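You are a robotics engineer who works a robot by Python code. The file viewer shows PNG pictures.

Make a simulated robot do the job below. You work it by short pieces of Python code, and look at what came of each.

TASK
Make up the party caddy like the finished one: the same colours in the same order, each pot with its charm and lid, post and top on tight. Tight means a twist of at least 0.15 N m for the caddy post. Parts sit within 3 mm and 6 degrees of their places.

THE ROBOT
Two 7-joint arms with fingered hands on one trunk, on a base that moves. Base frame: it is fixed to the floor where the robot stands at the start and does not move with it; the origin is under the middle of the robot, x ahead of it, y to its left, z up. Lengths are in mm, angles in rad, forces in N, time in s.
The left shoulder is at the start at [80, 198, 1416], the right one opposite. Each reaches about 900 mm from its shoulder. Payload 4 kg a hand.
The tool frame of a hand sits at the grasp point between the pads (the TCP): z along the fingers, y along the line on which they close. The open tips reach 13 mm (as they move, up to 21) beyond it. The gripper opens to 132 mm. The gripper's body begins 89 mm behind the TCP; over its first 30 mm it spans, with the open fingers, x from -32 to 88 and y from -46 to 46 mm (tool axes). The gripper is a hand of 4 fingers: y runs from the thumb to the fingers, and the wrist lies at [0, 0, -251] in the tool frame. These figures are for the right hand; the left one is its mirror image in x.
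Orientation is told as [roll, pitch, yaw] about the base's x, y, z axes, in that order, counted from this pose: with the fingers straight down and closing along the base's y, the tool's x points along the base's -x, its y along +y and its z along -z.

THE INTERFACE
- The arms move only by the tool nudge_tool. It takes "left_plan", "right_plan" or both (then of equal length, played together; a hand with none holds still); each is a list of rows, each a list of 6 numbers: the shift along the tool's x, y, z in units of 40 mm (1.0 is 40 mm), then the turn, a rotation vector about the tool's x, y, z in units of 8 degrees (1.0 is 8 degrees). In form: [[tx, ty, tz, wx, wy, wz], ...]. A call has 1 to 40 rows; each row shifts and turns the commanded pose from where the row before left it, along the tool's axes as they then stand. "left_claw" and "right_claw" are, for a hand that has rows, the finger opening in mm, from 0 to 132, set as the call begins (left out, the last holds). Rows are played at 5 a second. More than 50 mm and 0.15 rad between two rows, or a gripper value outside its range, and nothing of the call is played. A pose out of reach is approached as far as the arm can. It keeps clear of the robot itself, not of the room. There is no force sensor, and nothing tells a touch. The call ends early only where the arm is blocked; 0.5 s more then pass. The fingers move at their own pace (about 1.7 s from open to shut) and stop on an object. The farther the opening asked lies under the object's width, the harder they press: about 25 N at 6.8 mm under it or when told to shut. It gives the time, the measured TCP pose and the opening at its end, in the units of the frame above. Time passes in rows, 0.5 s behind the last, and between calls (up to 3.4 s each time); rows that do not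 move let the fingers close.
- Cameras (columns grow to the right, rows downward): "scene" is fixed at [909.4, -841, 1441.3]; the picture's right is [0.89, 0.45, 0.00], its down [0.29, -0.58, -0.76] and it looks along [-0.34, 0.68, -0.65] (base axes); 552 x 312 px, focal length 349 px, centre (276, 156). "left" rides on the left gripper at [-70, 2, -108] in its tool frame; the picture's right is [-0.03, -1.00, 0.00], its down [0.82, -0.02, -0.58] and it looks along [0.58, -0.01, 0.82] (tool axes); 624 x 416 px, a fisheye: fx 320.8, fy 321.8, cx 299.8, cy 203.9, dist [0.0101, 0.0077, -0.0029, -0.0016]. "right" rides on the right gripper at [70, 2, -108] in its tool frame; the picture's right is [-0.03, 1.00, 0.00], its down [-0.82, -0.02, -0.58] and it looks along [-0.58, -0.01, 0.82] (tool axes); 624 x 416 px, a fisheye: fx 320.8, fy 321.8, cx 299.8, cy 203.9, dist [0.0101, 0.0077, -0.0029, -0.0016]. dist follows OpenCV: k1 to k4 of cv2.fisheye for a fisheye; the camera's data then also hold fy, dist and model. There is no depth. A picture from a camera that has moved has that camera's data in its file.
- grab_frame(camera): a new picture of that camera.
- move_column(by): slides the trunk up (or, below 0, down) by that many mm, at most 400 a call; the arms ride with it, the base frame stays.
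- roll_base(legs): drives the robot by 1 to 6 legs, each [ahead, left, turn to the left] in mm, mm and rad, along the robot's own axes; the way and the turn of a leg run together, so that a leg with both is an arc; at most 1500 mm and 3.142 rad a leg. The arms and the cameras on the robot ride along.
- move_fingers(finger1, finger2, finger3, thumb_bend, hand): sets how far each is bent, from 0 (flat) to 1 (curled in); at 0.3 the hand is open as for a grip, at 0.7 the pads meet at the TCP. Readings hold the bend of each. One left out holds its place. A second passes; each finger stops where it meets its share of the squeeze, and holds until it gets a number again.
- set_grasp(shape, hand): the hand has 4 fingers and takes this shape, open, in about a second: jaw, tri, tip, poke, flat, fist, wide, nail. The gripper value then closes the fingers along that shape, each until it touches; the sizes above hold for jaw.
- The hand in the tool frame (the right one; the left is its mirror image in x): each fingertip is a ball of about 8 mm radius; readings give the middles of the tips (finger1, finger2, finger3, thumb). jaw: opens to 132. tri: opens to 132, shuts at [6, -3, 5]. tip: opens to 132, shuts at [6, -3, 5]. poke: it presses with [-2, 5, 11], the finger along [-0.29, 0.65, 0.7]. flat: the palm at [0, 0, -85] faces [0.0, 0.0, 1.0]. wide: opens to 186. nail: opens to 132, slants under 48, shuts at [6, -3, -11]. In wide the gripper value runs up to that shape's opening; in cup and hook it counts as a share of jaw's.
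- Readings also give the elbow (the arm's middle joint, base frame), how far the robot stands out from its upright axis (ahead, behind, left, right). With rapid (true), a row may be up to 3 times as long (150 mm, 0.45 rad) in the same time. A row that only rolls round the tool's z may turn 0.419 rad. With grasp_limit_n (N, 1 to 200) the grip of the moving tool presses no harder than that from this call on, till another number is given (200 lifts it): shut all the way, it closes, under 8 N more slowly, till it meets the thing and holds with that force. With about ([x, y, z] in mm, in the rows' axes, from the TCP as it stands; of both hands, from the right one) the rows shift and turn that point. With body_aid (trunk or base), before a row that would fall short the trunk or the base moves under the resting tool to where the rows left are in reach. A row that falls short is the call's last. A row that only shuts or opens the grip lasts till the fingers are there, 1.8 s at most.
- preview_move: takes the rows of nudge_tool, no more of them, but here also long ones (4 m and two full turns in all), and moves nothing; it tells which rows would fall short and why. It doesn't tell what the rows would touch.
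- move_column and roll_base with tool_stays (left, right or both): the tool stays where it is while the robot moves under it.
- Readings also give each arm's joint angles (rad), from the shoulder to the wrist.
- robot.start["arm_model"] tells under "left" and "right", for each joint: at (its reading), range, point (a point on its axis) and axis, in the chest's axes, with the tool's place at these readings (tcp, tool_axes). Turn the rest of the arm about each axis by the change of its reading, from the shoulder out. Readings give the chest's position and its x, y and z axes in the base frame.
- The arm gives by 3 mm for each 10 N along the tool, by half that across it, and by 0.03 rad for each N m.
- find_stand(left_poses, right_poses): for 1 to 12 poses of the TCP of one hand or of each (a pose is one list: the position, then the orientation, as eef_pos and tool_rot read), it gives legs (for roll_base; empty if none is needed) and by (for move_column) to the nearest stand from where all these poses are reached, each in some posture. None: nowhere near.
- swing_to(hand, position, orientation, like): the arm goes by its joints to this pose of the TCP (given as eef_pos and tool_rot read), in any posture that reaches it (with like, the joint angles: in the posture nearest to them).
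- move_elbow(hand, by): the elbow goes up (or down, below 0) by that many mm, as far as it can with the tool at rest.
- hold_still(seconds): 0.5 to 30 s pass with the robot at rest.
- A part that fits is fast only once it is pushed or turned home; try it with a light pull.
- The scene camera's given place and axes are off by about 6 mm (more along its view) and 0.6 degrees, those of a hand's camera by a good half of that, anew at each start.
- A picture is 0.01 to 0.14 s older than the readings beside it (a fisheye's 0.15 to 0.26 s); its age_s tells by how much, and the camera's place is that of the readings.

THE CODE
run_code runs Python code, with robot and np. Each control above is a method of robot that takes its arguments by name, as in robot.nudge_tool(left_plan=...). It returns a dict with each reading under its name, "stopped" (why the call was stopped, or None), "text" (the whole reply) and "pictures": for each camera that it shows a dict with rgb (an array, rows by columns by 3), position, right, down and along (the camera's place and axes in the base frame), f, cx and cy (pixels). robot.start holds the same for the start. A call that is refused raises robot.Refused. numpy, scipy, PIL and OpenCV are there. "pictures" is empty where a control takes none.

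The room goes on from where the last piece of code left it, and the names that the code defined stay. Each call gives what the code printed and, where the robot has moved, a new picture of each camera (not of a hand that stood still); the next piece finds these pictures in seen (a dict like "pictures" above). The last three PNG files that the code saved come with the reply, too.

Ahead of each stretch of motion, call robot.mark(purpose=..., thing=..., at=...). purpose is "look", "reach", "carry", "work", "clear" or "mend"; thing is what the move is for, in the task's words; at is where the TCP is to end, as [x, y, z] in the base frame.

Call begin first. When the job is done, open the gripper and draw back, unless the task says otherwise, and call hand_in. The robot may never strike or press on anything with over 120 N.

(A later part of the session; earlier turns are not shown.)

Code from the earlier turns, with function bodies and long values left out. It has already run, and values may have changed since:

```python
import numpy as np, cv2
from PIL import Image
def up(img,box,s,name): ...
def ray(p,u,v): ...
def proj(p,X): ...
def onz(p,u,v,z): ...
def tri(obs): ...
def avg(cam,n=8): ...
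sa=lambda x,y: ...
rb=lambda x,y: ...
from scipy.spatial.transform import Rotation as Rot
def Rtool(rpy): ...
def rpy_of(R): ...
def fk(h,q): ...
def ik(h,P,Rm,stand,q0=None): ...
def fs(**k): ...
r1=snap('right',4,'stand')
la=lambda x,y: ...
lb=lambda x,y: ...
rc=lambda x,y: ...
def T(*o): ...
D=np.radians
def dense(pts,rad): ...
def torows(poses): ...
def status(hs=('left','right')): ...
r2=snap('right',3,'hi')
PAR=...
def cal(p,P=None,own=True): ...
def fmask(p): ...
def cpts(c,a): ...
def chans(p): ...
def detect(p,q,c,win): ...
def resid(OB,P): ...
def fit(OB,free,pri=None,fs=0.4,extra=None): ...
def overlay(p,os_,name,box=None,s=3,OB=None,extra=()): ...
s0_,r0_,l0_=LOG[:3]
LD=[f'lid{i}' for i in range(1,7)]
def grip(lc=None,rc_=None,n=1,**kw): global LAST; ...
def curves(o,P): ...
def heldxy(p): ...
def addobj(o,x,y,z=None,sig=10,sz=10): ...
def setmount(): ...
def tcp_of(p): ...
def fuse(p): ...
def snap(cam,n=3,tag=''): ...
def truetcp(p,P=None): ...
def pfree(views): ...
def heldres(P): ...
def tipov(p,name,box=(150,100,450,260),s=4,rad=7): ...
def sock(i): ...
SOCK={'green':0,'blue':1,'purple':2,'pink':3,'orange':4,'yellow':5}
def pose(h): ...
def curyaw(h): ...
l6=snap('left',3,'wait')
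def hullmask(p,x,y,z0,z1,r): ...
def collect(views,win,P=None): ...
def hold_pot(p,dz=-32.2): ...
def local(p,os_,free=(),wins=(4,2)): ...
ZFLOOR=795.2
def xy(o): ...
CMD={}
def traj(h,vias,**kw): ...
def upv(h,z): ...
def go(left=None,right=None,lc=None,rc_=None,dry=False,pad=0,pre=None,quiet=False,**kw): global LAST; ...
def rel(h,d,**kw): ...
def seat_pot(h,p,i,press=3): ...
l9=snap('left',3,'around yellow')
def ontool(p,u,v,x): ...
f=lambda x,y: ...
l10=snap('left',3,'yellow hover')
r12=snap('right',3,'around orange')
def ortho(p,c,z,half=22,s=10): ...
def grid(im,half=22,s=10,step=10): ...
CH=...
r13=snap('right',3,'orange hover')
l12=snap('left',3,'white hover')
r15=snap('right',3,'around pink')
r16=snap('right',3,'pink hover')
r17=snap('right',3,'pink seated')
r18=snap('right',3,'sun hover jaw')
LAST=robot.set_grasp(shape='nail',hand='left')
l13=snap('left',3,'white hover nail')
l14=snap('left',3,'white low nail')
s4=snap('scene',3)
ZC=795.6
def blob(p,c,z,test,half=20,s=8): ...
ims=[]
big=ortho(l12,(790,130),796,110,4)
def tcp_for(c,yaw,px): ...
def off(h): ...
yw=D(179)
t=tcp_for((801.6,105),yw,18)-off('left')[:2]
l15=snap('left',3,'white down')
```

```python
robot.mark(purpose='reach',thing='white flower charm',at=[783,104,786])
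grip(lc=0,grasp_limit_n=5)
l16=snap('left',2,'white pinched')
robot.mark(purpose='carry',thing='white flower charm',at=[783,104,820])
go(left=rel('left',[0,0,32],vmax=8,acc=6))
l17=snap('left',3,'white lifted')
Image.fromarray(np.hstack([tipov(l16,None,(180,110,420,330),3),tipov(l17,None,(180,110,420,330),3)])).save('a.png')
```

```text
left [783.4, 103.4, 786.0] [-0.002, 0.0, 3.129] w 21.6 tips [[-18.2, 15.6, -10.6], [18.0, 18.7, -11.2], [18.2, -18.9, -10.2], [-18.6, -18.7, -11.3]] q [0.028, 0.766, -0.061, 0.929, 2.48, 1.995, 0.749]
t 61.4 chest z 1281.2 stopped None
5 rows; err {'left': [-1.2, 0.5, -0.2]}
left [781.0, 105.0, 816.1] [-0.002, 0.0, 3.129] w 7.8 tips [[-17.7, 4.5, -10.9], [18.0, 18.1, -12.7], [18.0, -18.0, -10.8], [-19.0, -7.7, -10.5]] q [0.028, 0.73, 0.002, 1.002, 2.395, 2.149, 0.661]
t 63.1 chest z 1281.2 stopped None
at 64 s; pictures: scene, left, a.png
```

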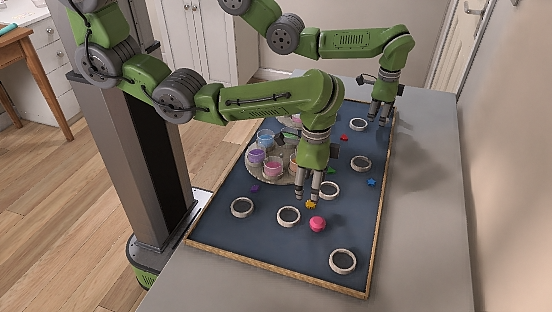

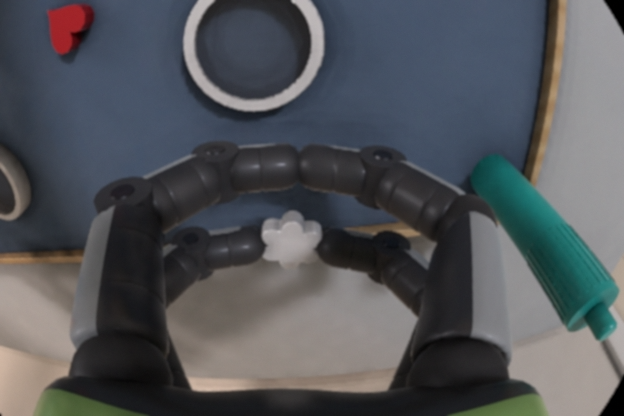

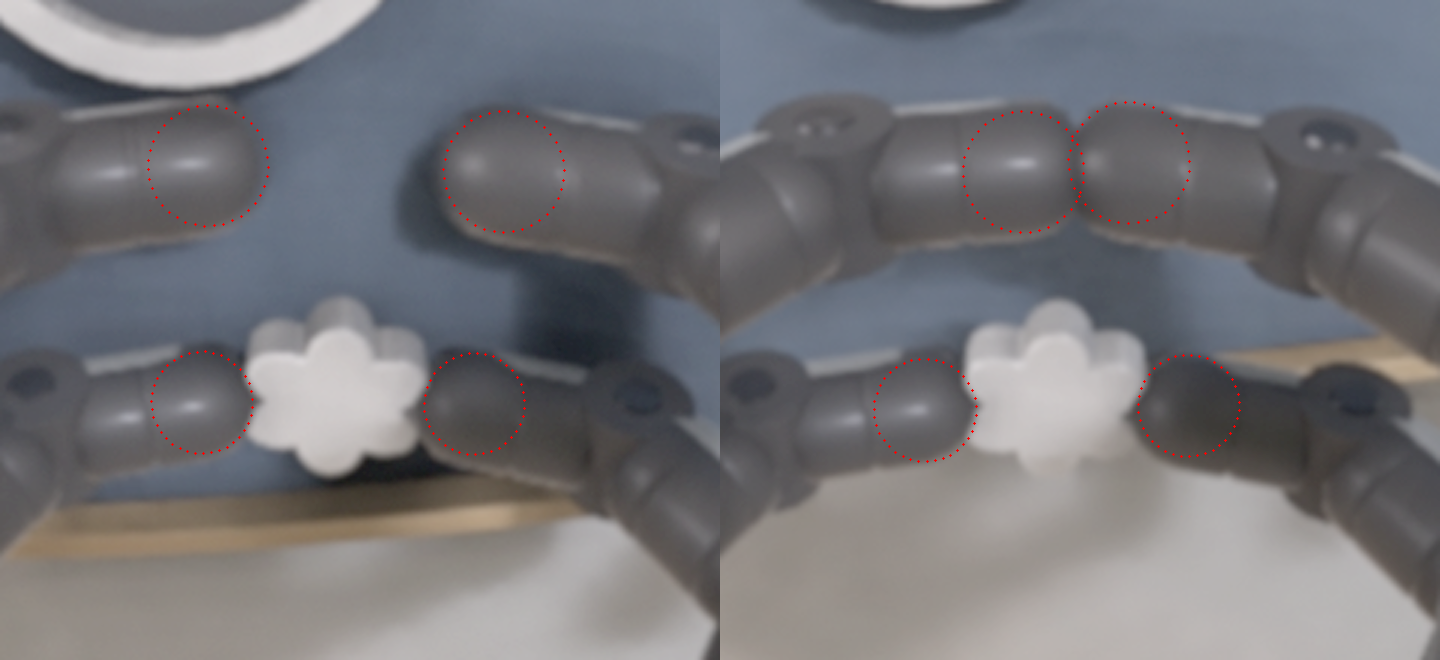

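```python
print('nail36 DIP',ontool(l14,155,156,-26),ontool(l14,435,159,-26),'PIP',ontool(l14,70,206,-27))
print('nail0 DIP',ontool(l17,214,152,-26),'PIP',ontool(l17,122,192,-27))
PAR['zt']
for nm,i in SOCK.items(): addobj('P_'+nm,*sock(i),ZFLOOR+.3,sig=2,sz=.5)
PP=['P_'+n for n in SOCK]
potk=[o+k for o in PP for k in('.x','.y')]
V=[(r18,['lid2','cad','P_orange']),(r16,['cad','lid1','lid2','lid3','P_purple','P_blue','P_green']),(r17,['cad','lid1','lid2','lid3','P_purple','P_blue','P_green']),(r13,['cad','lid3','pink','P_purple','P_blue']),(l10,['cad','sock5','sock4','lid3','P_green','P_blue','P_purple']),(r15,['lid3','lid4','cad','ref','pink'])]
for w in(3,2): OB=collect(V,w);fit(OB,[k for k in potk if any(k.startswith(o[1]) for o in OB)]+pfree(V))
print({n:(np.round(xy('P_'+n),1),np.round(xy('P_'+n)-sock(i),1)) for n,i in SOCK.items()})
yel=lambda a:(a[...,0]>120)&(a[...,0]-a[...,2]>80)
X,im1=blob(r18,CH['sun'],ZC,lambda a:(a[...,0]>.85*np.percentile(a[...,0],80))&(a[...,0]-a[...,2]>60));print('sun',X.mean(0),np.ptp(X,axis=0))
ims=[im1]
for k,p in [('dia',r16),('dia',r17),('tri',r15),('tri',l6),('star',l9),('star',r2),('red',l6)]: ims.append(grid(ortho(p,CH[k],ZC,20,8),20,8))
Image.fromarray(np.vstack([np.hstack(ims[:4]),np.hstack(ims[4:])])).save('a.png')
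print('knob',T((cal(r2),411,96),(cal(r1),*rc(405,797)),(cal(r12),397,5)))
up(r12['rgb'],(320,0,460,80),6,'b.png')
```

```text
nail36 DIP [-26.   46.1 -18.8] [-26.  -47.9 -16.8] PIP [-27.   60.9 -49.4]
nail0 DIP [-26.   26.  -16.5] PIP [-27.   46.8 -42.3]
n 2464 med abs px 0.187
n 2488 med abs px 0.185
{'green': (array([567.8, -99.2]), array([ 0.5, -0.3])), 'blue': (array([ 512.5, -141.1]), array([0.6, 0.9])), 'purple': (array([ 521.6, -211.9]), array([ 0.2, -0.4])), 'pink': (array([ 586.4, -238. ]), array([0., 0.])), 'orange': (array([ 642.1, -194.1]), array([0.2, 0.8])), 'yellow': (array([ 632.3, -125.4]), array([0., 0.]))}
sun [ 718.66452612 -293.93220851] [25.25  24.875]
knob (array([ 758.7, -350.5,  813.6]), [1.4, 0.8, 1.3])
at 64 s; pictures: a.png, b.png
```

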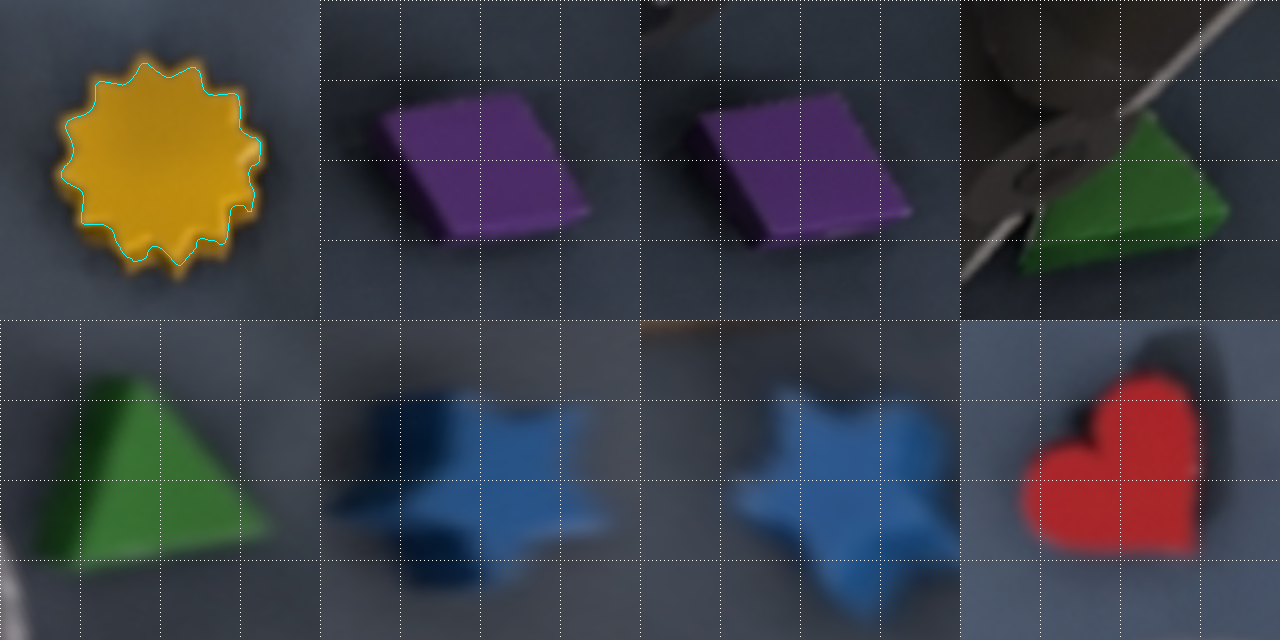

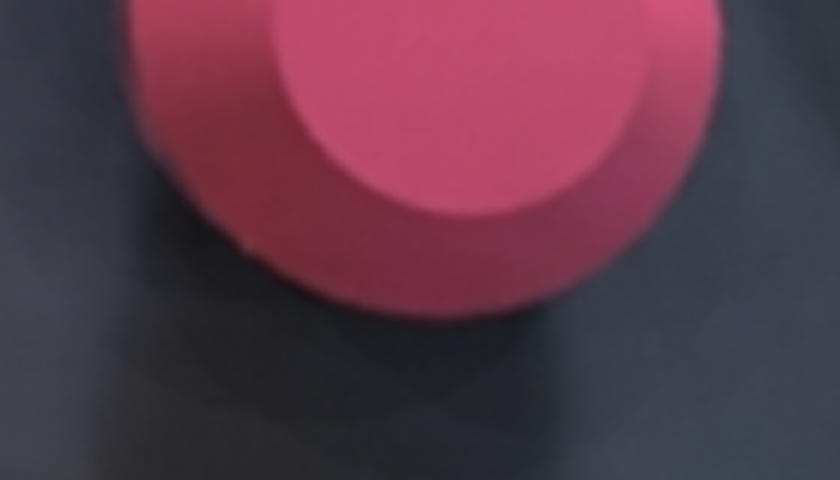

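```python
def fingerpts(shape,w):
    t=w/2+8
    if shape=='nail': ch=[(t,-11,8),(t+20.5,-17.5,9),(np.interp(t,[6,26,36],[47,61,66]),np.interp(t,[6,26],[-42,-49]),10.5),(42,-90,12)]
    else: ch=[(t,5,8),(np.interp(t,[8,23.5,38,74],[25,38.5,50,75]),np.interp(t,[23.5,38,74],[-8,-10,-15]),9),(np.interp(t,[8,23.5,38,74],[42,50,57,66]),-41,10.5),(42,-90,12)]
    out=[]
    for a,b in zip(ch[:-1],ch[1:]):
        for u in np.linspace(0,1,6):
            y,z,r=np.array(a)*(1-u)+np.array(b)*u
            out+=[(sx*18,sy*y,z,r) for sx in(1,-1) for sy in(1,-1)]
    return np.array(out)
def obstacles(skip=()):
    O={}
    for l in LD: O[l]=(*xy(l),27.5,799.5)
    for n in SOCK: O[n]=(*xy('P_'+n),25,835.5);O['s'+n]=(*sock(SOCK[n]),30,809.5)
    O['plate']=(*xy('cad'),105,796);O['refplate']=(*xy('ref'),105,796);O['refpots']=(*xy('ref'),98,839);O['reftop']=(*xy('ref'),18,916)
    O['knob']=(758.7,-350.5,17.5,814);O['post']=(786.8,215.3,12,890)
    for k,v in CH.items(): O[k]=(*v,14,796)
    return {k:v for k,v in O.items() if k not in skip}
def clear(T_,yaw,shape,w,O):
    F=fingerpts(shape,w);X=np.array(T_)+F[:,:3]@Rtool([0,0,yaw]).T;best=(99,'')
    for k,(x,y,r,z) in O.items():
        dr=np.hypot(X[:,0]-x,X[:,1]-y)-r;dz=X[:,2]-z
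        d=(np.where((dr>0)&(dz>0),np.hypot(dr,dz),np.maximum(dr,dz))-F[:,3]).min()
        if d<best[0]: best=(round(float(d),1),k)
    u=(X[:,:2]-[824,105])@[np.cos(.13),np.sin(.13)];dr=np.abs(u-2.5)-2.5;dz=X[:,2]-797
    d=(np.where((dr>0)&(dz>0),np.hypot(dr,dz),np.maximum(dr,dz))-F[:,3]).min()
    return min(best,(round(float(d),1),'rim'))
CH.update(sun=np.array([718.7,-293.9]),dia=np.array([569.5,-308.5]),tri=np.array([721.2,-156.9]),star=np.array([832.4,-149.5]));CH.pop('white')
def options(k,dirs,w,lo,hi):
    for yw in sorted({round(((a-90)%180)+180*m,1) for a in dirs for m in(-1,0,1)}):
        if lo<=yw<=hi: print(' ',k,yw,[(px,clear([*tcp_for(CH[k],D(yw),px),786],D(yw),'nail',w,obstacles([k]))) for px in(18,-18)])
options('sun',[24+30*i for i in range(6)],36,-70,110)
options('dia',[10.8,121.7],27,-100,160)
options('tri',[11.9,71.6,132.8],33,-90,160)
options('star',[26+72*i for i in range(5)],36,-70,160)
options('red',[-2,88],34,0,280)
```

```text
sun -66 [(18, (-9.4, 'lid2')), (-18, (-10.5, 'lid3'))]
  sun -36 [(18, (-6.1, 'lid2')), (-18, (-6.1, 'lid2'))]
  sun -6 [(18, (-15.3, 'knob')), (-18, (-7.2, 'lid2'))]
  sun 24 [(18, (-10.3, 'lid3')), (-18, (-10.5, 'lid2'))]
  sun 54 [(18, (-5.6, 'lid3')), (-18, (-6.9, 'knob'))]
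  sun 84 [(18, (-4.3, 'lid3')), (-18, (-10.4, 'knob'))]
  dia -79.2 [(18, (-0.4, 'lid1')), (-18, (-8.3, 'spink'))]
  dia 31.7 [(18, (-19.4, 'pink')), (-18, (-7.2, 'lid1'))]
  dia 100.8 [(18, (-8.3, 'spink')), (-18, (-0.4, 'lid1'))]
  tri -78.1 [(18, (-5.7, 'orange')), (-18, (-11.1, 'yellow'))]
  tri -18.4 [(18, (-7.2, 'lid3')), (-18, (-9.0, 'sorange'))]
  tri 42.8 [(18, (5.7, 'lid3')), (-18, (-10.6, 'yellow'))]
  tri 101.9 [(18, (-11.1, 'yellow')), (-18, (-5.7, 'orange'))]
  star -64 [(18, (-8.0, 'rim')), (-18, (-8.0, 'rim'))]
  star -28 [(18, (-4.0, 'rim')), (-18, (-4.5, 'lid4'))]
  star 8 [(18, (-2.0, 'rim')), (-18, (-7.2, 'lid4'))]
  star 44 [(18, (-5.0, 'lid4')), (-18, (-5.0, 'lid4'))]
  star 80 [(18, (-8.3, 'lid4')), (-18, (-8.0, 'rim'))]
  star 116 [(18, (-8.0, 'rim')), (-18, (-8.0, 'rim'))]
  star 152 [(18, (-4.5, 'lid4')), (-18, (-4.0, 'rim'))]
  red 88 [(18, (5.4, 'refpots')), (-18, (22.5, 'refpots'))]
  red 178 [(18, (7.7, 'lid6')), (-18, (7.7, 'lid6'))]
  red 268 [(18, (22.5, 'refpots')), (-18, (5.4, 'refpots'))]
at 64 s; pictures: none, as the robot has not moved
```

```python
def pinch_pose(c,yaw,px,lean=0,zn=789.0):
    """pose whose pair px has its ball centres over c; lean lifts the idle pair"""
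    R=Rtool([0,0,yaw])@Rot.from_euler('y',-np.sign(px)*lean).as_matrix()
    T_=np.array([c[0],c[1],zn+8+abs(np.sin(lean))*3])-R@[px,0,-11]
    return T_,R
def clearR(T_,R,shape,w,O):
    F=fingerpts(shape,w);X=np.array(T_)+F[:,:3]@R.T;best=(99,'')
    for k,(x,y,r,z) in O.items():
        dr=np.hypot(X[:,0]-x,X[:,1]-y)-r;dz=X[:,2]-z
        d=(np.where((dr>0)&(dz>0),np.hypot(dr,dz),np.maximum(dr,dz))-F[:,3]).min()
        if d<best[0]: best=(round(float(d),1),k)
    u=(X[:,:2]-[824,105])@[np.cos(.13),np.sin(.13)];dr=np.abs(u-2.5)-2.5;dz=X[:,2]-797
    d=(np.where((dr>0)&(dz>0),np.hypot(dr,dz),np.maximum(dr,dz))-F[:,3]).min()
    return min(best,(round(float(d),1),'rim'))
T_,R=pinch_pose((0,0),0,18,D(20));print(T_+R@[18,0,-11],T_+R@[-18,0,-11])
def best(k,dirs,w,skip=(),lean=0):
    out=[]
    for yw in sorted({round((a-90)%180+m,1) for a in dirs for m in(0,180)}):
        out.append((clearR(*pinch_pose(CH[k],D(yw),18,D(lean)),'nail',w,obstacles([k,*skip])),yw))
    out.sort(reverse=True);print(k,skip,lean,out[:3])
for lean in(0,10,20):
    for sk in [(),('lid3',),('lid2',),('lid2','lid3')]: best('sun',range(0,180,5),36,sk,lean)
    for sk in [(),('lid1',)]: best('dia',[10.8,121.7],27,sk,lean)
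    for sk in [(),('lid4',)]: best('star',[26+72*i for i in range(5)],36,sk,lean)
print([np.round(onz(cal(r12),u,v,797),1) for u,v in[(150,165),(330,292)]],[np.round(onz(cal(r16),u,v,797),1) for u,v in[(300,366),(380,365)]])
```

```text
[  0.           0.         798.02606043] [ 33.82893435   0.         810.33878559]
sun () 0 [((5.5, 'lid3'), 70), ((1.8, 'lid3'), 75), ((1.8, 'lid3'), 65)]
sun ('lid3',) 0 [((18.6, 'plate'), 95), ((18.0, 'plate'), 80), ((17.8, 'plate'), 90)]
sun ('lid2',) 0 [((9.5, 'knob'), 295), ((7.8, 'lid3'), 300), ((6.3, 'knob'), 290)]
sun ('lid2', 'lid3') 0 [((41.8, 'plate'), 140), ((40.7, 'plate'), 135), ((39.2, 'plate'), 145)]
dia () 0 [((-0.4, 'lid1'), 280.8), ((-7.2, 'lid1'), 211.7), ((-8.3, 'spink'), 100.8)]
dia ('lid1',) 0 [((23.0, 'plate'), 280.8), ((-0.8, 'plate'), 211.7), ((-8.3, 'spink'), 100.8)]
star () 0 [((-2.0, 'rim'), 8), ((-4.0, 'rim'), 332), ((-4.5, 'lid4'), 152)]
star ('lid4',) 0 [((16.0, 'rim'), 188), ((-2.0, 'rim'), 8), ((-4.0, 'rim'), 332)]
sun () 10 [((6.5, 'lid3'), 70), ((3.1, 'lid3'), 75), ((3.1, 'lid3'), 65)]
sun ('lid3',) 10 [((21.4, 'plate'), 90), ((21.1, 'plate'), 85), ((19.5, 'lid2'), 95)]
sun ('lid2',) 10 [((10.0, 'knob'), 295), ((6.9, 'knob'), 290), ((6.8, 'lid3'), 300)]
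sun ('lid2', 'lid3') 10 [((42.0, 'knob'), 140), ((41.8, 'plate'), 135), ((39.6, 'knob'), 145)]
dia () 10 [((1.2, 'lid1'), 280.8), ((-0.7, 'plate'), 211.7), ((-7.3, 'spink'), 100.8)]
dia ('lid1',) 10 [((22.3, 'plate'), 280.8), ((-0.7, 'plate'), 211.7), ((-7.3, 'spink'), 100.8)]
star () 10 [((0.7, 'rim'), 8), ((-1.3, 'lid4'), 188), ((-3.3, 'rim'), 332)]
star ('lid4',) 10 [((15.1, 'rim'), 188), ((0.7, 'rim'), 8), ((-3.3, 'rim'), 332)]
sun () 20 [((7.9, 'lid3'), 75), ((5.6, 'lid3'), 80), ((5.6, 'knob'), 70)]
sun ('lid3',) 20 [((22.2, 'lid2'), 90), ((19.1, 'knob'), 85), ((18.6, 'lid2'), 95)]
sun ('lid2',) 20 [((9.7, 'lid3'), 295), ((8.4, 'knob'), 290), ((7.9, 'lid3'), 75)]
sun ('lid2', 'lid3') 20 [((44.3, 'knob'), 135), ((42.5, 'plate'), 130), ((42.0, 'knob'), 140)]
dia () 20 [((6.5, 'lid1'), 280.8), ((-0.7, 'plate'), 211.7), ((-4.6, 'spink'), 100.8)]
dia ('lid1',) 20 [((19.2, 'pink'), 280.8), ((-0.7, 'plate'), 211.7), ((-4.6, 'spink'), 100.8)]
star () 20 [((5.0, 'lid4'), 188), ((3.0, 'lid4'), 8), ((-2.7, 'rim'), 332)]
star ('lid4',) 20 [((14.1, 'rim'), 188), ((5.9, 'rim'), 8), ((-2.7, 'rim'), 332)]
[array([ 884.3, -366.1,  797. ]), array([ 875.6, -236.2,  797. ])] [array([ 860.7, -208.7,  797. ]), array([ 855.5, -115.2,  797. ])]
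at 64 s; pictures: none, as the robot has not moved
```

```python
yw=D(127.8);t=tcp_for(xy('P_orange'),yw,18)
robot.mark(purpose='carry',thing='white flower charm',at=[*t,838])
go(traj('left',[upv('left',866),[*t,866],[*t,838.5]],yaw=yw,rad=[(35,50),(40,20)],rot=(30,-40),vmax=36,acc=10),
   traj('right',[[735,-350,860]],yaw=D(70))+('early',))
l18=snap('left',3,'white over orange');r19=snap('right',3,'wait')
OB=local(l18,['cad','P_green','P_blue','P_yellow','P_purple','lid3','lid4'])
t_,R_=truetcp(l18);print('pinch point',np.round(t_+R_@[18,0,-11],1),'pot',xy('P_orange'))
overlay(l18,PP,'a.png',(100,0,524,340),3,OB,extra=[(*(t_+R_@[18,0,-9.6]),13.5)])
```

```text
14 rows; err {'left': [0.3, -0.9, -1.4], 'right': [-1.2, 0.3, 0.7]}
left [631.3, -180.8, 837.1] [-0.005, -0.002, 2.232] w 7.3 tips [[-17.7, 4.5, -10.9], [18.0, 18.1, -12.7], [18.4, -18.0, -11.7], [-19.0, -7.7, -10.5]] q [-0.586, 0.222, 0.333, 1.442, 2.019, 2.662, 0.007]
right [733.8, -349.7, 860.7] [0.001, -0.006, 1.226] w 54.5 tips [[18.3, 34.9, 5.5], [-18.3, 34.3, 4.9], [-18.3, -35.3, 4.6], [19.6, -34.7, 4.7]] q [0.075, -0.096, 1.227, 0.674, 2.328, 2.265, -0.424]
t 68.0 chest z 1284.1 stopped None
n 427 med abs px 0.379
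n 416 med abs px 0.329
pinch point [ 642.2 -194.2  848.5] pot [ 642.06555952 -194.08060133]
at 69 s; pictures: scene, right, left, a.png
```

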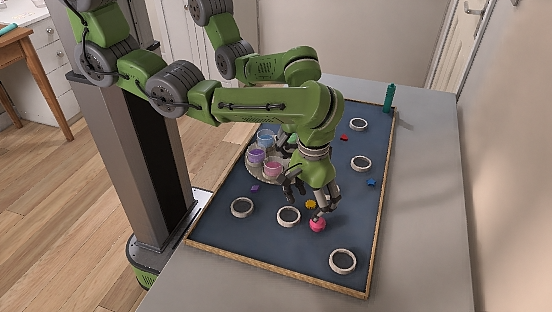

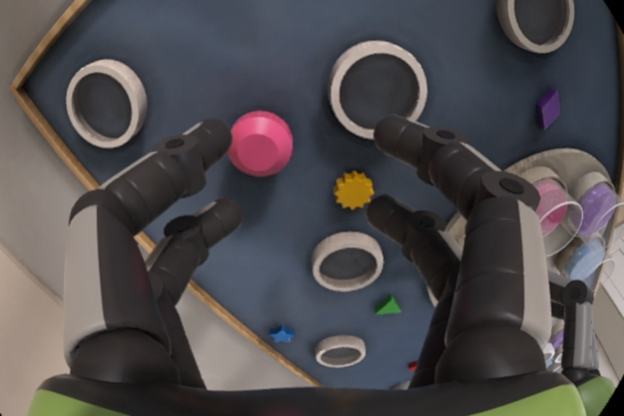

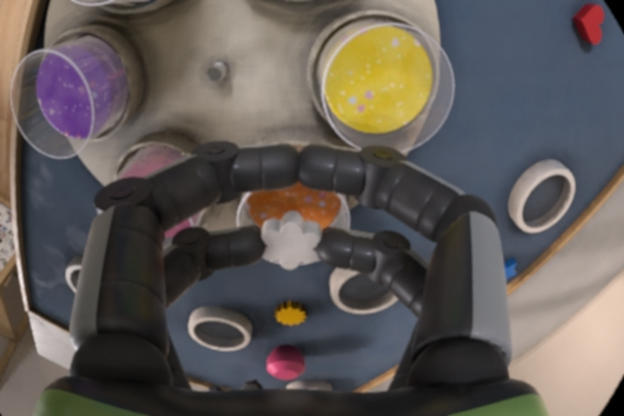

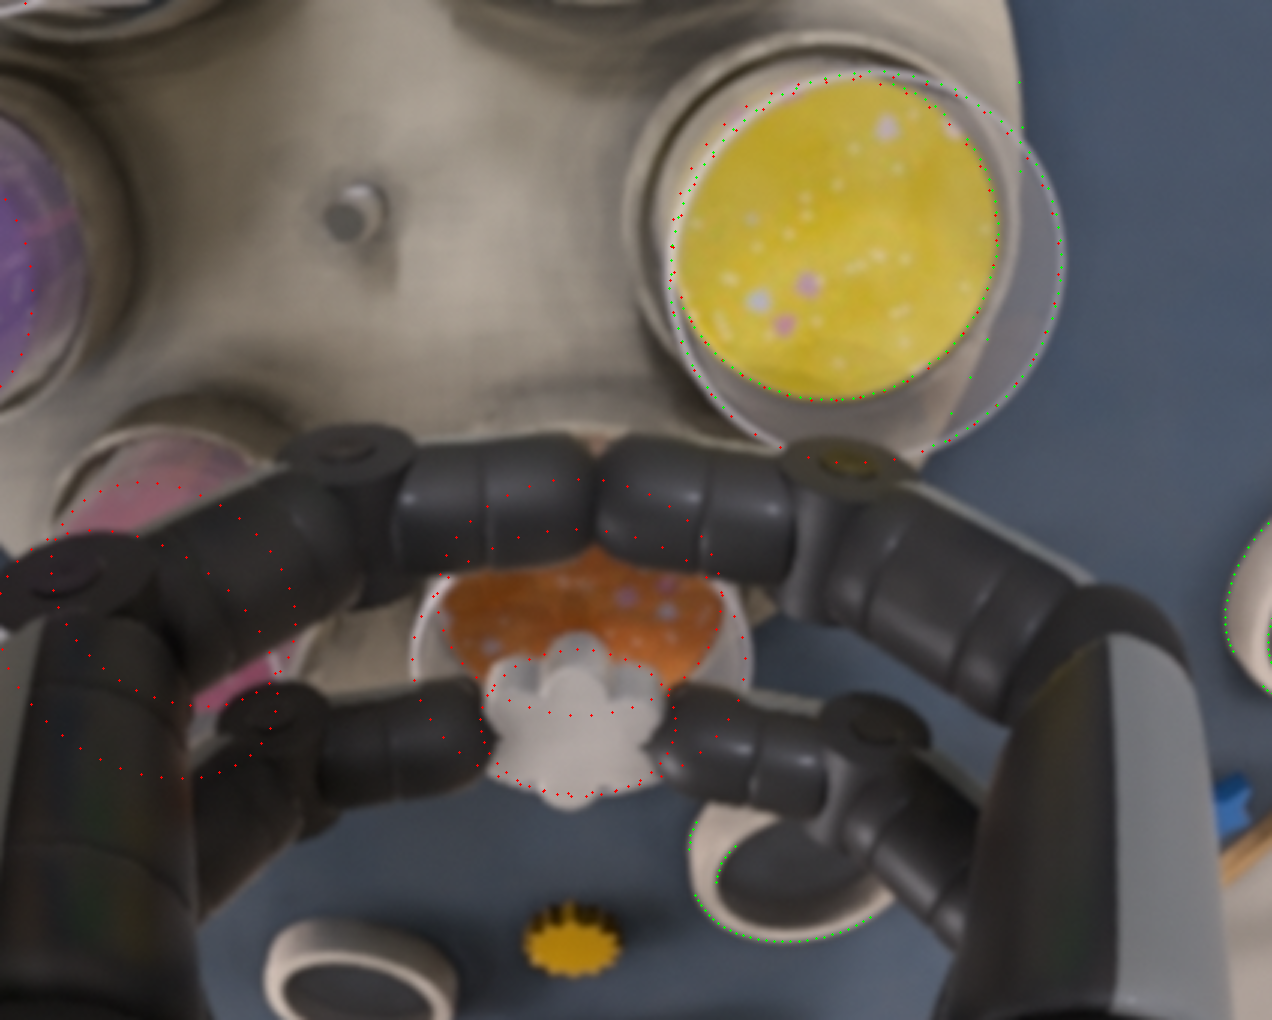

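```python
robot.mark(purpose='clear',thing='white flower charm',at=[631,-180,837])
grip(lc=34,n=2)
l19=snap('left',3,'white dropped')
OB=local(l19,['cad','P_green','P_blue','P_yellow','P_purple','lid3','lid4'])
ZTOP=ZFLOOR+22.3+8
Image.fromarray(np.hstack([cv2.resize(l19['rgb'][130:280,220:370],None,fx=4,fy=4,interpolation=cv2.INTER_CUBIC),grid(ortho(l19,xy('P_orange'),ZTOP,30,10),30,10)])).save('a.png')
```

```text
left [631.5, -180.8, 837.2] [-0.005, -0.002, 2.232] w 32.0 tips [[-18.4, 25.1, -10.9], [17.6, 25.3, -10.7], [18.3, -23.9, -10.9], [-17.2, -25.6, -10.5]] q [-0.586, 0.222, 0.335, 1.443, 2.019, 2.662, 0.007]
t 71.0 chest z 1284.1 stopped None
n 426 med abs px 0.383
n 413 med abs px 0.346
at 71 s; pictures: scene, left, a.png
```

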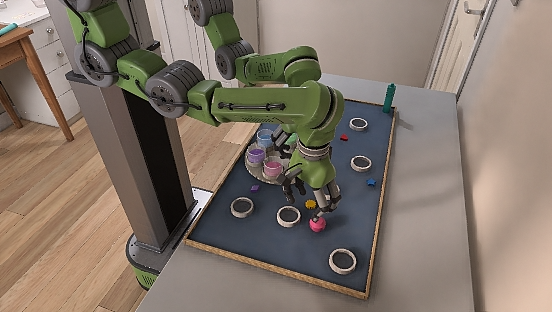

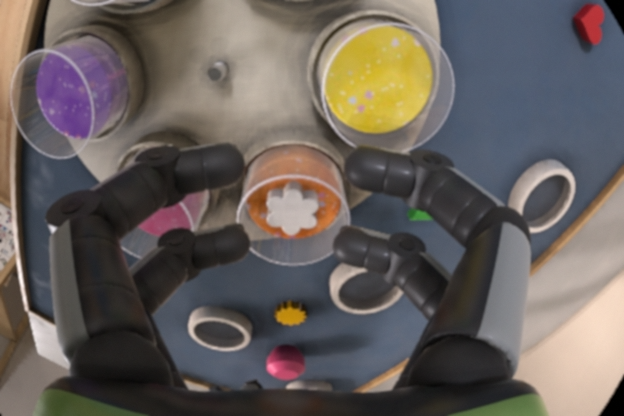

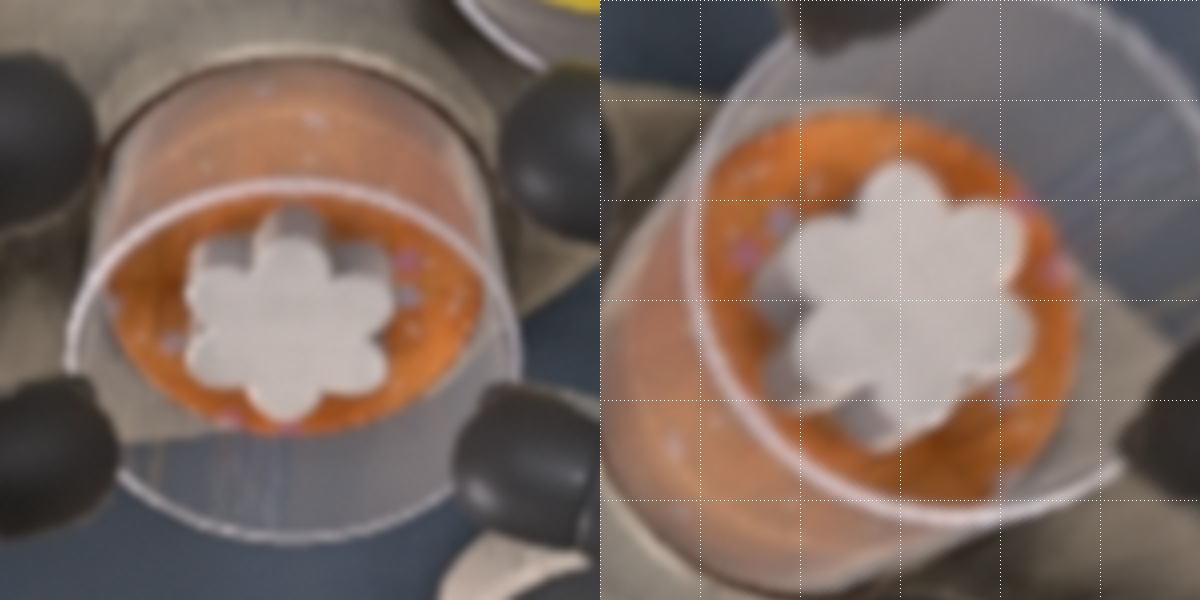

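```python
yw=D(88);c=np.array([708.8,0.0]);t=tcp_for(c,yw,-18)
robot.mark(purpose='reach',thing='red heart charm',at=[*t,786])
go(traj('left',[upv('left',858),[*t,858],[*t,803]],yaw=yw,rad=[(18,40),(50,35)],rot=(20,-30),vmax=38,acc=11))
l20=snap('left',3,'heart hover')
OB=local(l20,['lid6','lid4','lid3','ref','cad','P_yellow'])
t_,R_=truetcp(l20);print('pinch point',np.round(t_+R_@[-18,0,-11],1),np.round(rpy_of(R_),3))
Image.fromarray(grid(ortho(l20,c,ZC,20,16),20,16,5)).save('a.png')
```

```text
10 rows; err {'left': [1.5, 0.6, -0.7]}
left [709.7, -17.4, 802.3] [0.0, -0.004, 1.533] w 32.0 tips [[-18.4, 25.1, -10.9], [17.6, 25.3, -10.7], [18.3, -23.9, -10.9], [-17.2, -25.6, -10.5]] q [-0.202, 0.29, 0.353, 1.196, 2.283, 2.321, -0.815]
t 74.1 chest z 1284.2 stopped None
n 63 med abs px 0.377
n 55 med abs px 0.305
pinch point [710.9   1.2 813.4] [-0.    -0.005  1.534]
at 74 s; pictures: scene, left, a.png
```

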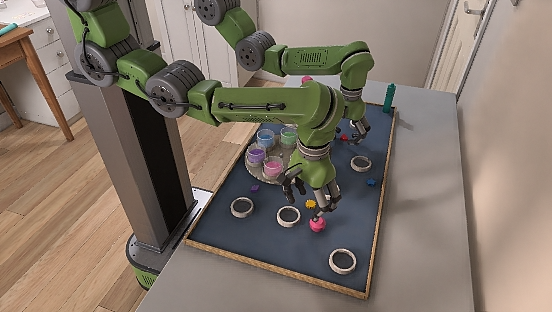

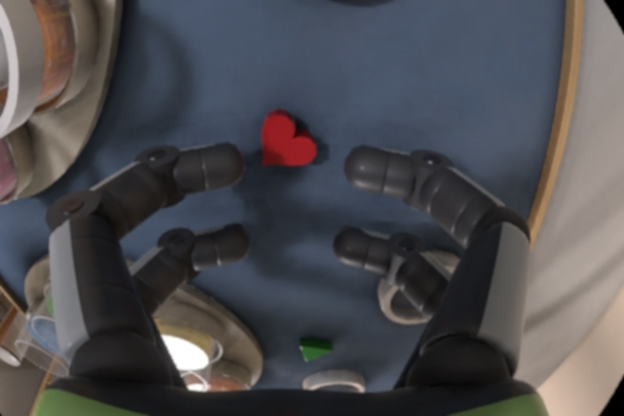

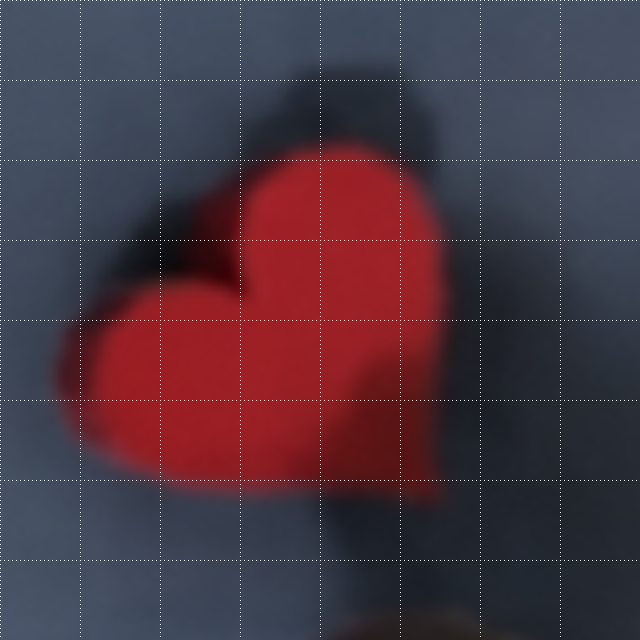

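```python
def pinch(h,p,c,px,name,ztcp=784.6,yaw=None):
    t_,R_=truetcp(p);e=rpy_of(R_)
    y0=CMD[h][1][2];y1=y0 if yaw is None else yaw
    R1=Rot.from_euler('z',y1-y0).as_matrix()@R_
    d=np.r_[np.array(c)-(t_+R1@[px,0,-11])[:2],ztcp-t_[2]];T_=CMD[h][0]+d;print('shift',np.round(d,1))
    robot.mark(purpose='reach',thing=name,at=[float(x) for x in t_+d])
    go(**{h:traj(h,[[T_[0],T_[1],CMD[h][0][2]-4],T_],yaw=y1,rad=3,vmax=7,acc=5,vend=(5,4),rot=(0,.4))})
def shut_lift(h,name,dz=24):
    grip(**{'lc' if h=='left' else 'rc_':0},grasp_limit_n=5)
    robot.mark(purpose='carry',thing=name,at=[float(x) for x in CMD[h][0]+[0,0,dz]])
    go(**{h:rel(h,[0,0,dz],vmax=8,acc=6)})
    return snap(h,3,name+' lifted')
pinch('left',l20,(709.0,-0.6),-18,'red heart charm')
l21=snap('left',2,'heart down')
l22=shut_lift('left','red heart charm')
Image.fromarray(np.hstack([tipov(l21,None,(180,90,420,300),3),tipov(l22,None,(180,90,420,300),3)])).save('a.png')
```

```text
shift [ -1.9  -1.8 -17.7]
4 rows; err {'left': [0.4, -0.9, -0.4]}
left [706.6, -20.7, 784.9] [0.0, -0.004, 1.533] w 32.0 tips [[-18.4, 25.1, -10.9], [17.6, 25.3, -10.7], [18.3, -23.9, -10.9], [-17.2, -25.6, -10.5]] q [-0.208, 0.291, 0.314, 1.192, 2.328, 2.251, -0.763]
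t 75.2 chest z 1284.3 stopped None
left [706.4, -20.8, 784.6] [0.0, -0.004, 1.533] w 16.8 tips [[-18.6, 16.4, -11.2], [18.4, 12.4, -11.2], [17.8, -12.5, -10.9], [-17.8, -19.5, -10.9]] q [-0.208, 0.291, 0.312, 1.192, 2.328, 2.251, -0.763]
t 76.3 chest z 1284.2 stopped None
4 rows; err {'left': [0.9, -0.5, -0.5]}
left [707.1, -20.3, 808.8] [0.001, -0.004, 1.535] w 0.0 tips [[-18.1, 7.2, -9.9], [18.6, 6.2, -9.3], [17.4, -7.3, -10.4], [-18.7, -6.3, -10.3]] q [-0.208, 0.272, 0.377, 1.208, 2.257, 2.358, -0.834]
t 77.6 chest z 1284.2 stopped None
at 78 s; pictures: scene, left, a.png
```

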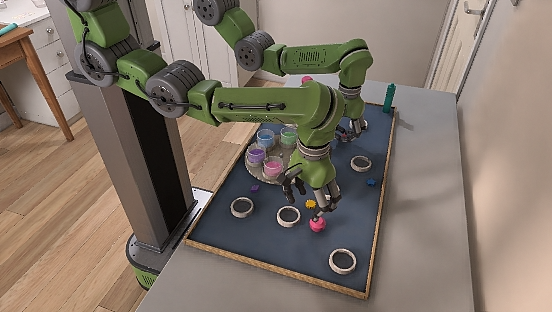

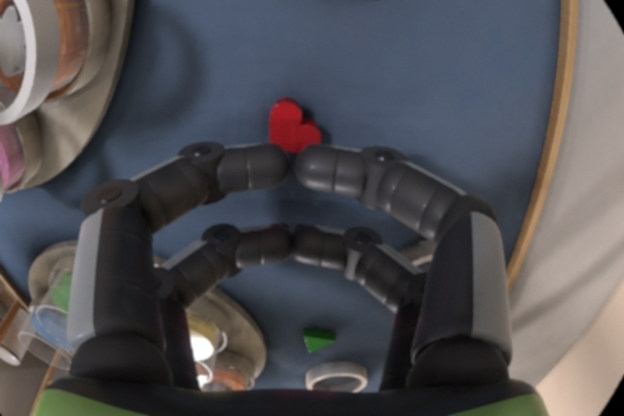

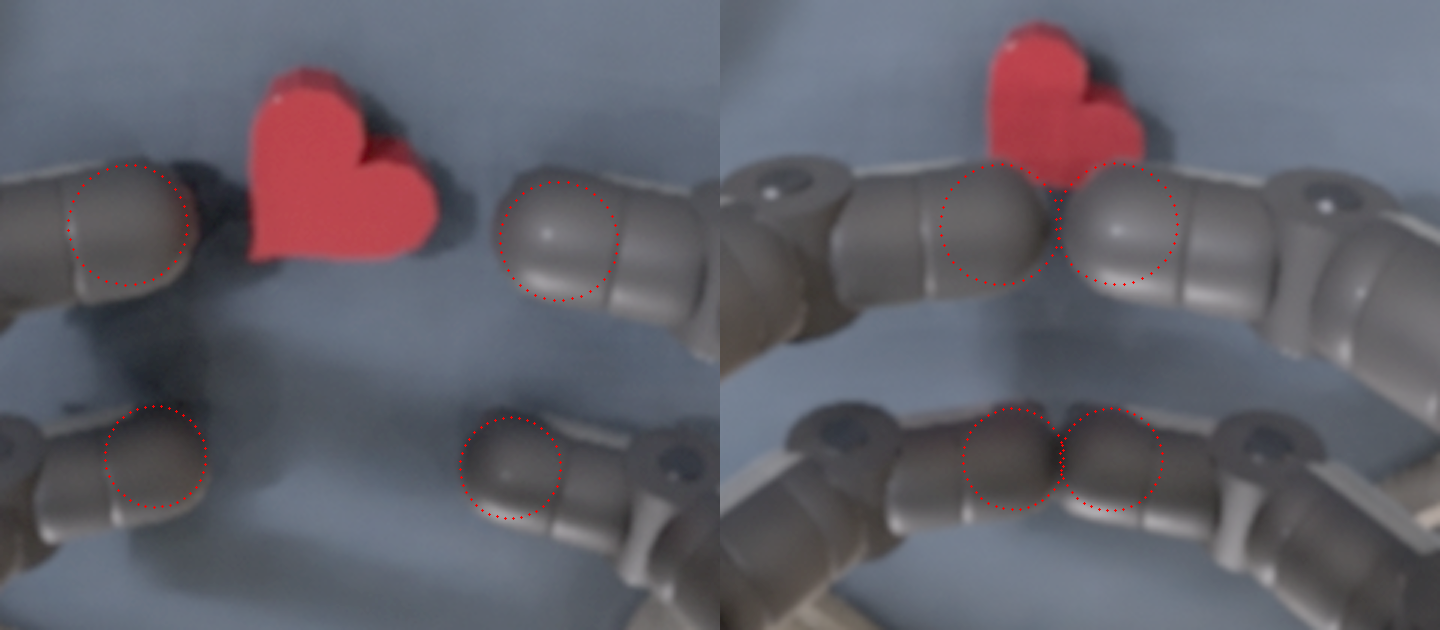

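```python
ims=[]
for p in(l21,l22):
    OB=local(p,['lid6','lid4','lid3','ref','cad','rlid4','rlid3']);t_,R_=truetcp(p);print('pinch point',np.round(t_+R_@[-18,0,-11],1),np.round(p['t'],1))
    ims.append(grid(ortho(p,c,ZC,20,12),20,12,5))
Image.fromarray(np.hstack(ims)).save('a.png')
for p in(l15,l16,l17): OB=local(p,['lid6','lid4']);print(np.round(truetcp(p)[0],1),np.round(p['t'],1))
def bright(p,box,s): 
    x0,y0,x1,y1=box;return (255*(cv2.resize(p['rgb'][y0:y1,x0:x1],None,fx=s,fy=s,interpolation=cv2.INTER_CUBIC)/255.)**.55).astype(np.uint8)
Image.fromarray(np.vstack([bright(p,(190,215,400,275),7) for p in(l14,l16,l17)])).save('b.png')
```

```text
n 27 med abs px 0.54
n 21 med abs px 0.297
pinch point [707.5  -2.1 796.6] [706.7 -20.4 785.6]
n 80 med abs px 0.49
n 78 med abs px 0.323
pinch point [707.9  -1.2 819.8] [706.4 -20.2 808.7]
n 40 med abs px 0.545
n 35 med abs px 0.481
[783.3 104.3 785.1] [783.3 104.1 784.9]
n 58 med abs px 0.375
n 58 med abs px 0.358
[783.  105.3 785. ] [783.4 104.2 785. ]
n 103 med abs px 0.177
n 101 med abs px 0.16
[782.  105.1 815.5] [781.6 104.6 815.6]
at 78 s; pictures: a.png, b.png
```

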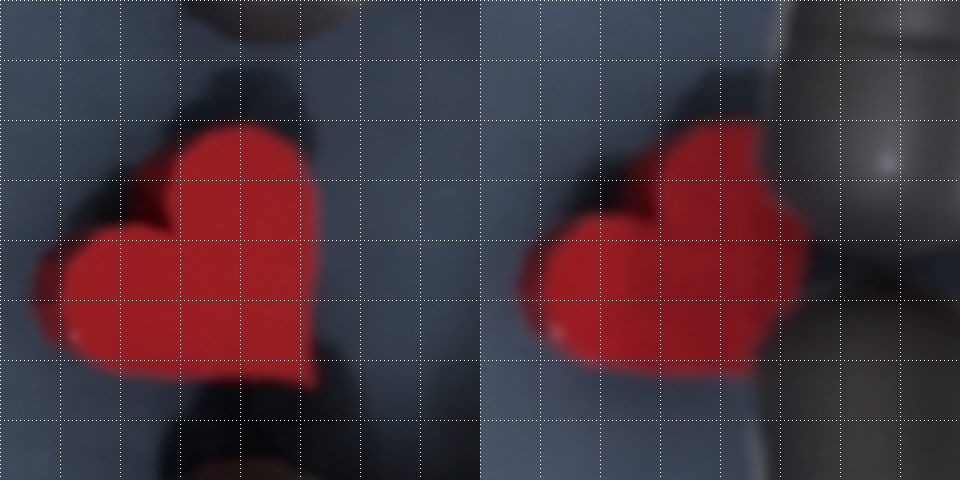

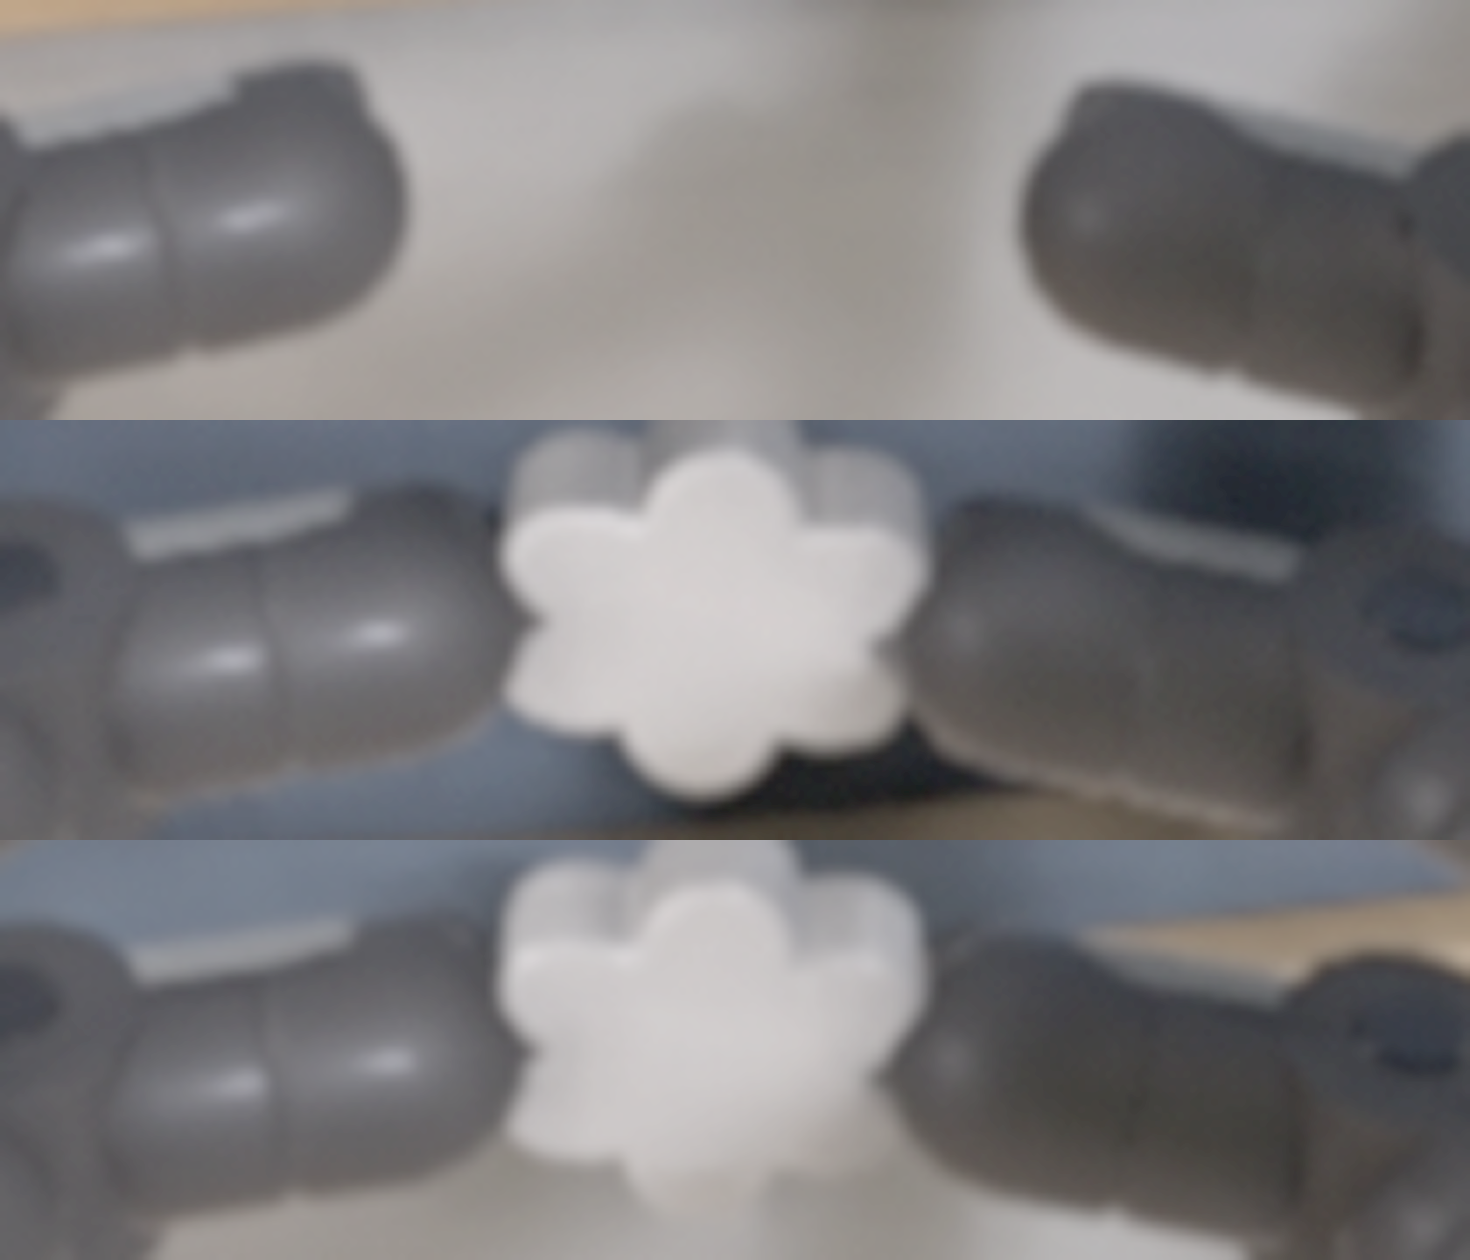

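```python
t_,R_=truetcp(l22);d=np.r_[np.array([708.1,0.4])-(t_+R_@[-18,0,-11])[:2],0];T_=CMD['left'][0]+d;T_[2]=CMD['left'][0][2]-24-2.2;print(d,T_)
robot.mark(purpose='mend',thing='red heart charm',at=[float(x) for x in T_])
go(left=traj('left',[[T_[0],T_[1],803],T_],rad=3,vmax=7,acc=4,vend=(6,3)),lc=33,pre={'left':1})
l23=snap('left',3,'heart down 2');print(l23['t'],l21['t'])
def redarea(p):
    a=cv2.resize(p['rgb'][110:200,240:340],None,fx=8,fy=8,interpolation=cv2.INTER_CUBIC).astype(int);m=(a[...,0]-a[...,2])>45;ii,jj=np.where(m)
    return round(float(np.sqrt(m.sum())/8),2),round(jj.mean()/8+240,1),round(ii.mean()/8+110,1)
print(redarea(l21),redarea(l23))
Image.fromarray(np.hstack([tipov(l21,None,(180,90,420,300),3),tipov(l23,None,(180,90,420,300),3)])).save('a.png')
```

```text
[0.22975718 1.60627567 0.        ] [706.45769322 -18.18178033 783.13263112]
7 rows; err {'left': [1.1, -0.1, 2.7]}
left [707.6, -18.3, 785.8] [-0.002, -0.003, 1.532] w 30.9 tips [[-17.3, 24.5, -11.7], [18.4, 23.9, -11.3], [17.9, -24.4, -11.3], [-18.6, -25.2, -11.0]] q [-0.204, 0.291, 0.314, 1.189, 2.332, 2.246, -0.764]
t 80.3 chest z 1284.3 stopped None
[707.62858066 -17.84555685 785.08741701] [706.7296095  -20.44802969 785.57476321]
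(53.05, np.float64(290.0), np.float64(150.4)) (53.56, np.float64(289.3), np.float64(158.0))
at 80 s; pictures: scene, left, a.png
```

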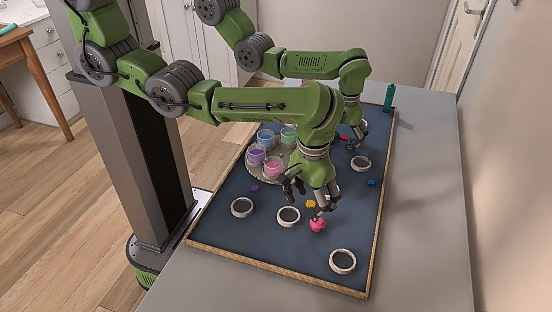

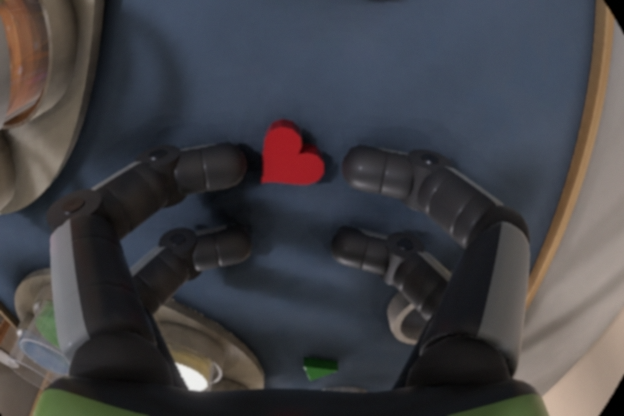

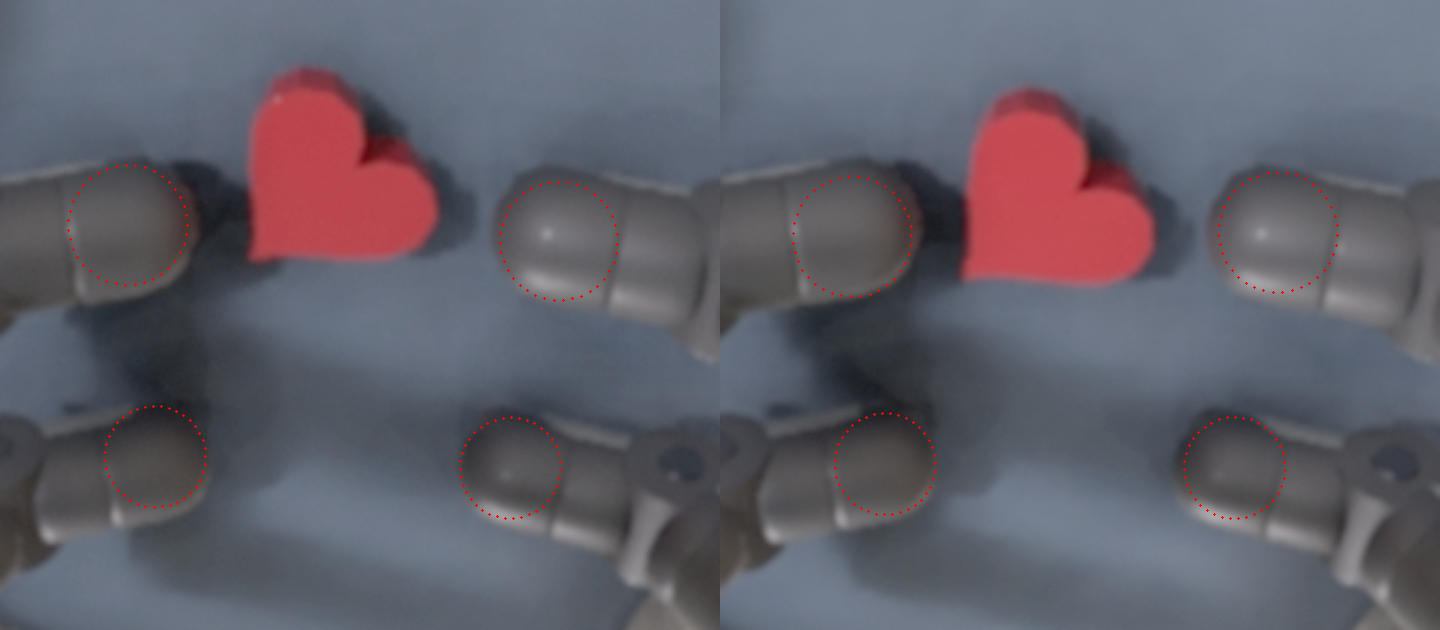

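```python
robot.mark(purpose='mend',thing='red heart charm',at=[707.6,-18,785])
grip(lc=0,n=4,grasp_limit_n=5)
l24=snap('left',3,'heart pinched')
Image.fromarray(np.hstack([bright(l23,(210,105,380,215),5),bright(l24,(210,105,380,215),5)])).save('a.png')
```

```text
left [707.5, -18.4, 785.3] [-0.002, -0.003, 1.532] w 15.0 tips [[-17.9, 16.4, -10.9], [17.6, 9.8, -11.2], [18.3, -10.0, -10.6], [-17.8, -19.6, -11.7]] q [-0.204, 0.291, 0.314, 1.19, 2.332, 2.244, -0.763]
t 81.6 chest z 1284.2 stopped None
at 82 s; pictures: scene, left, a.png
```

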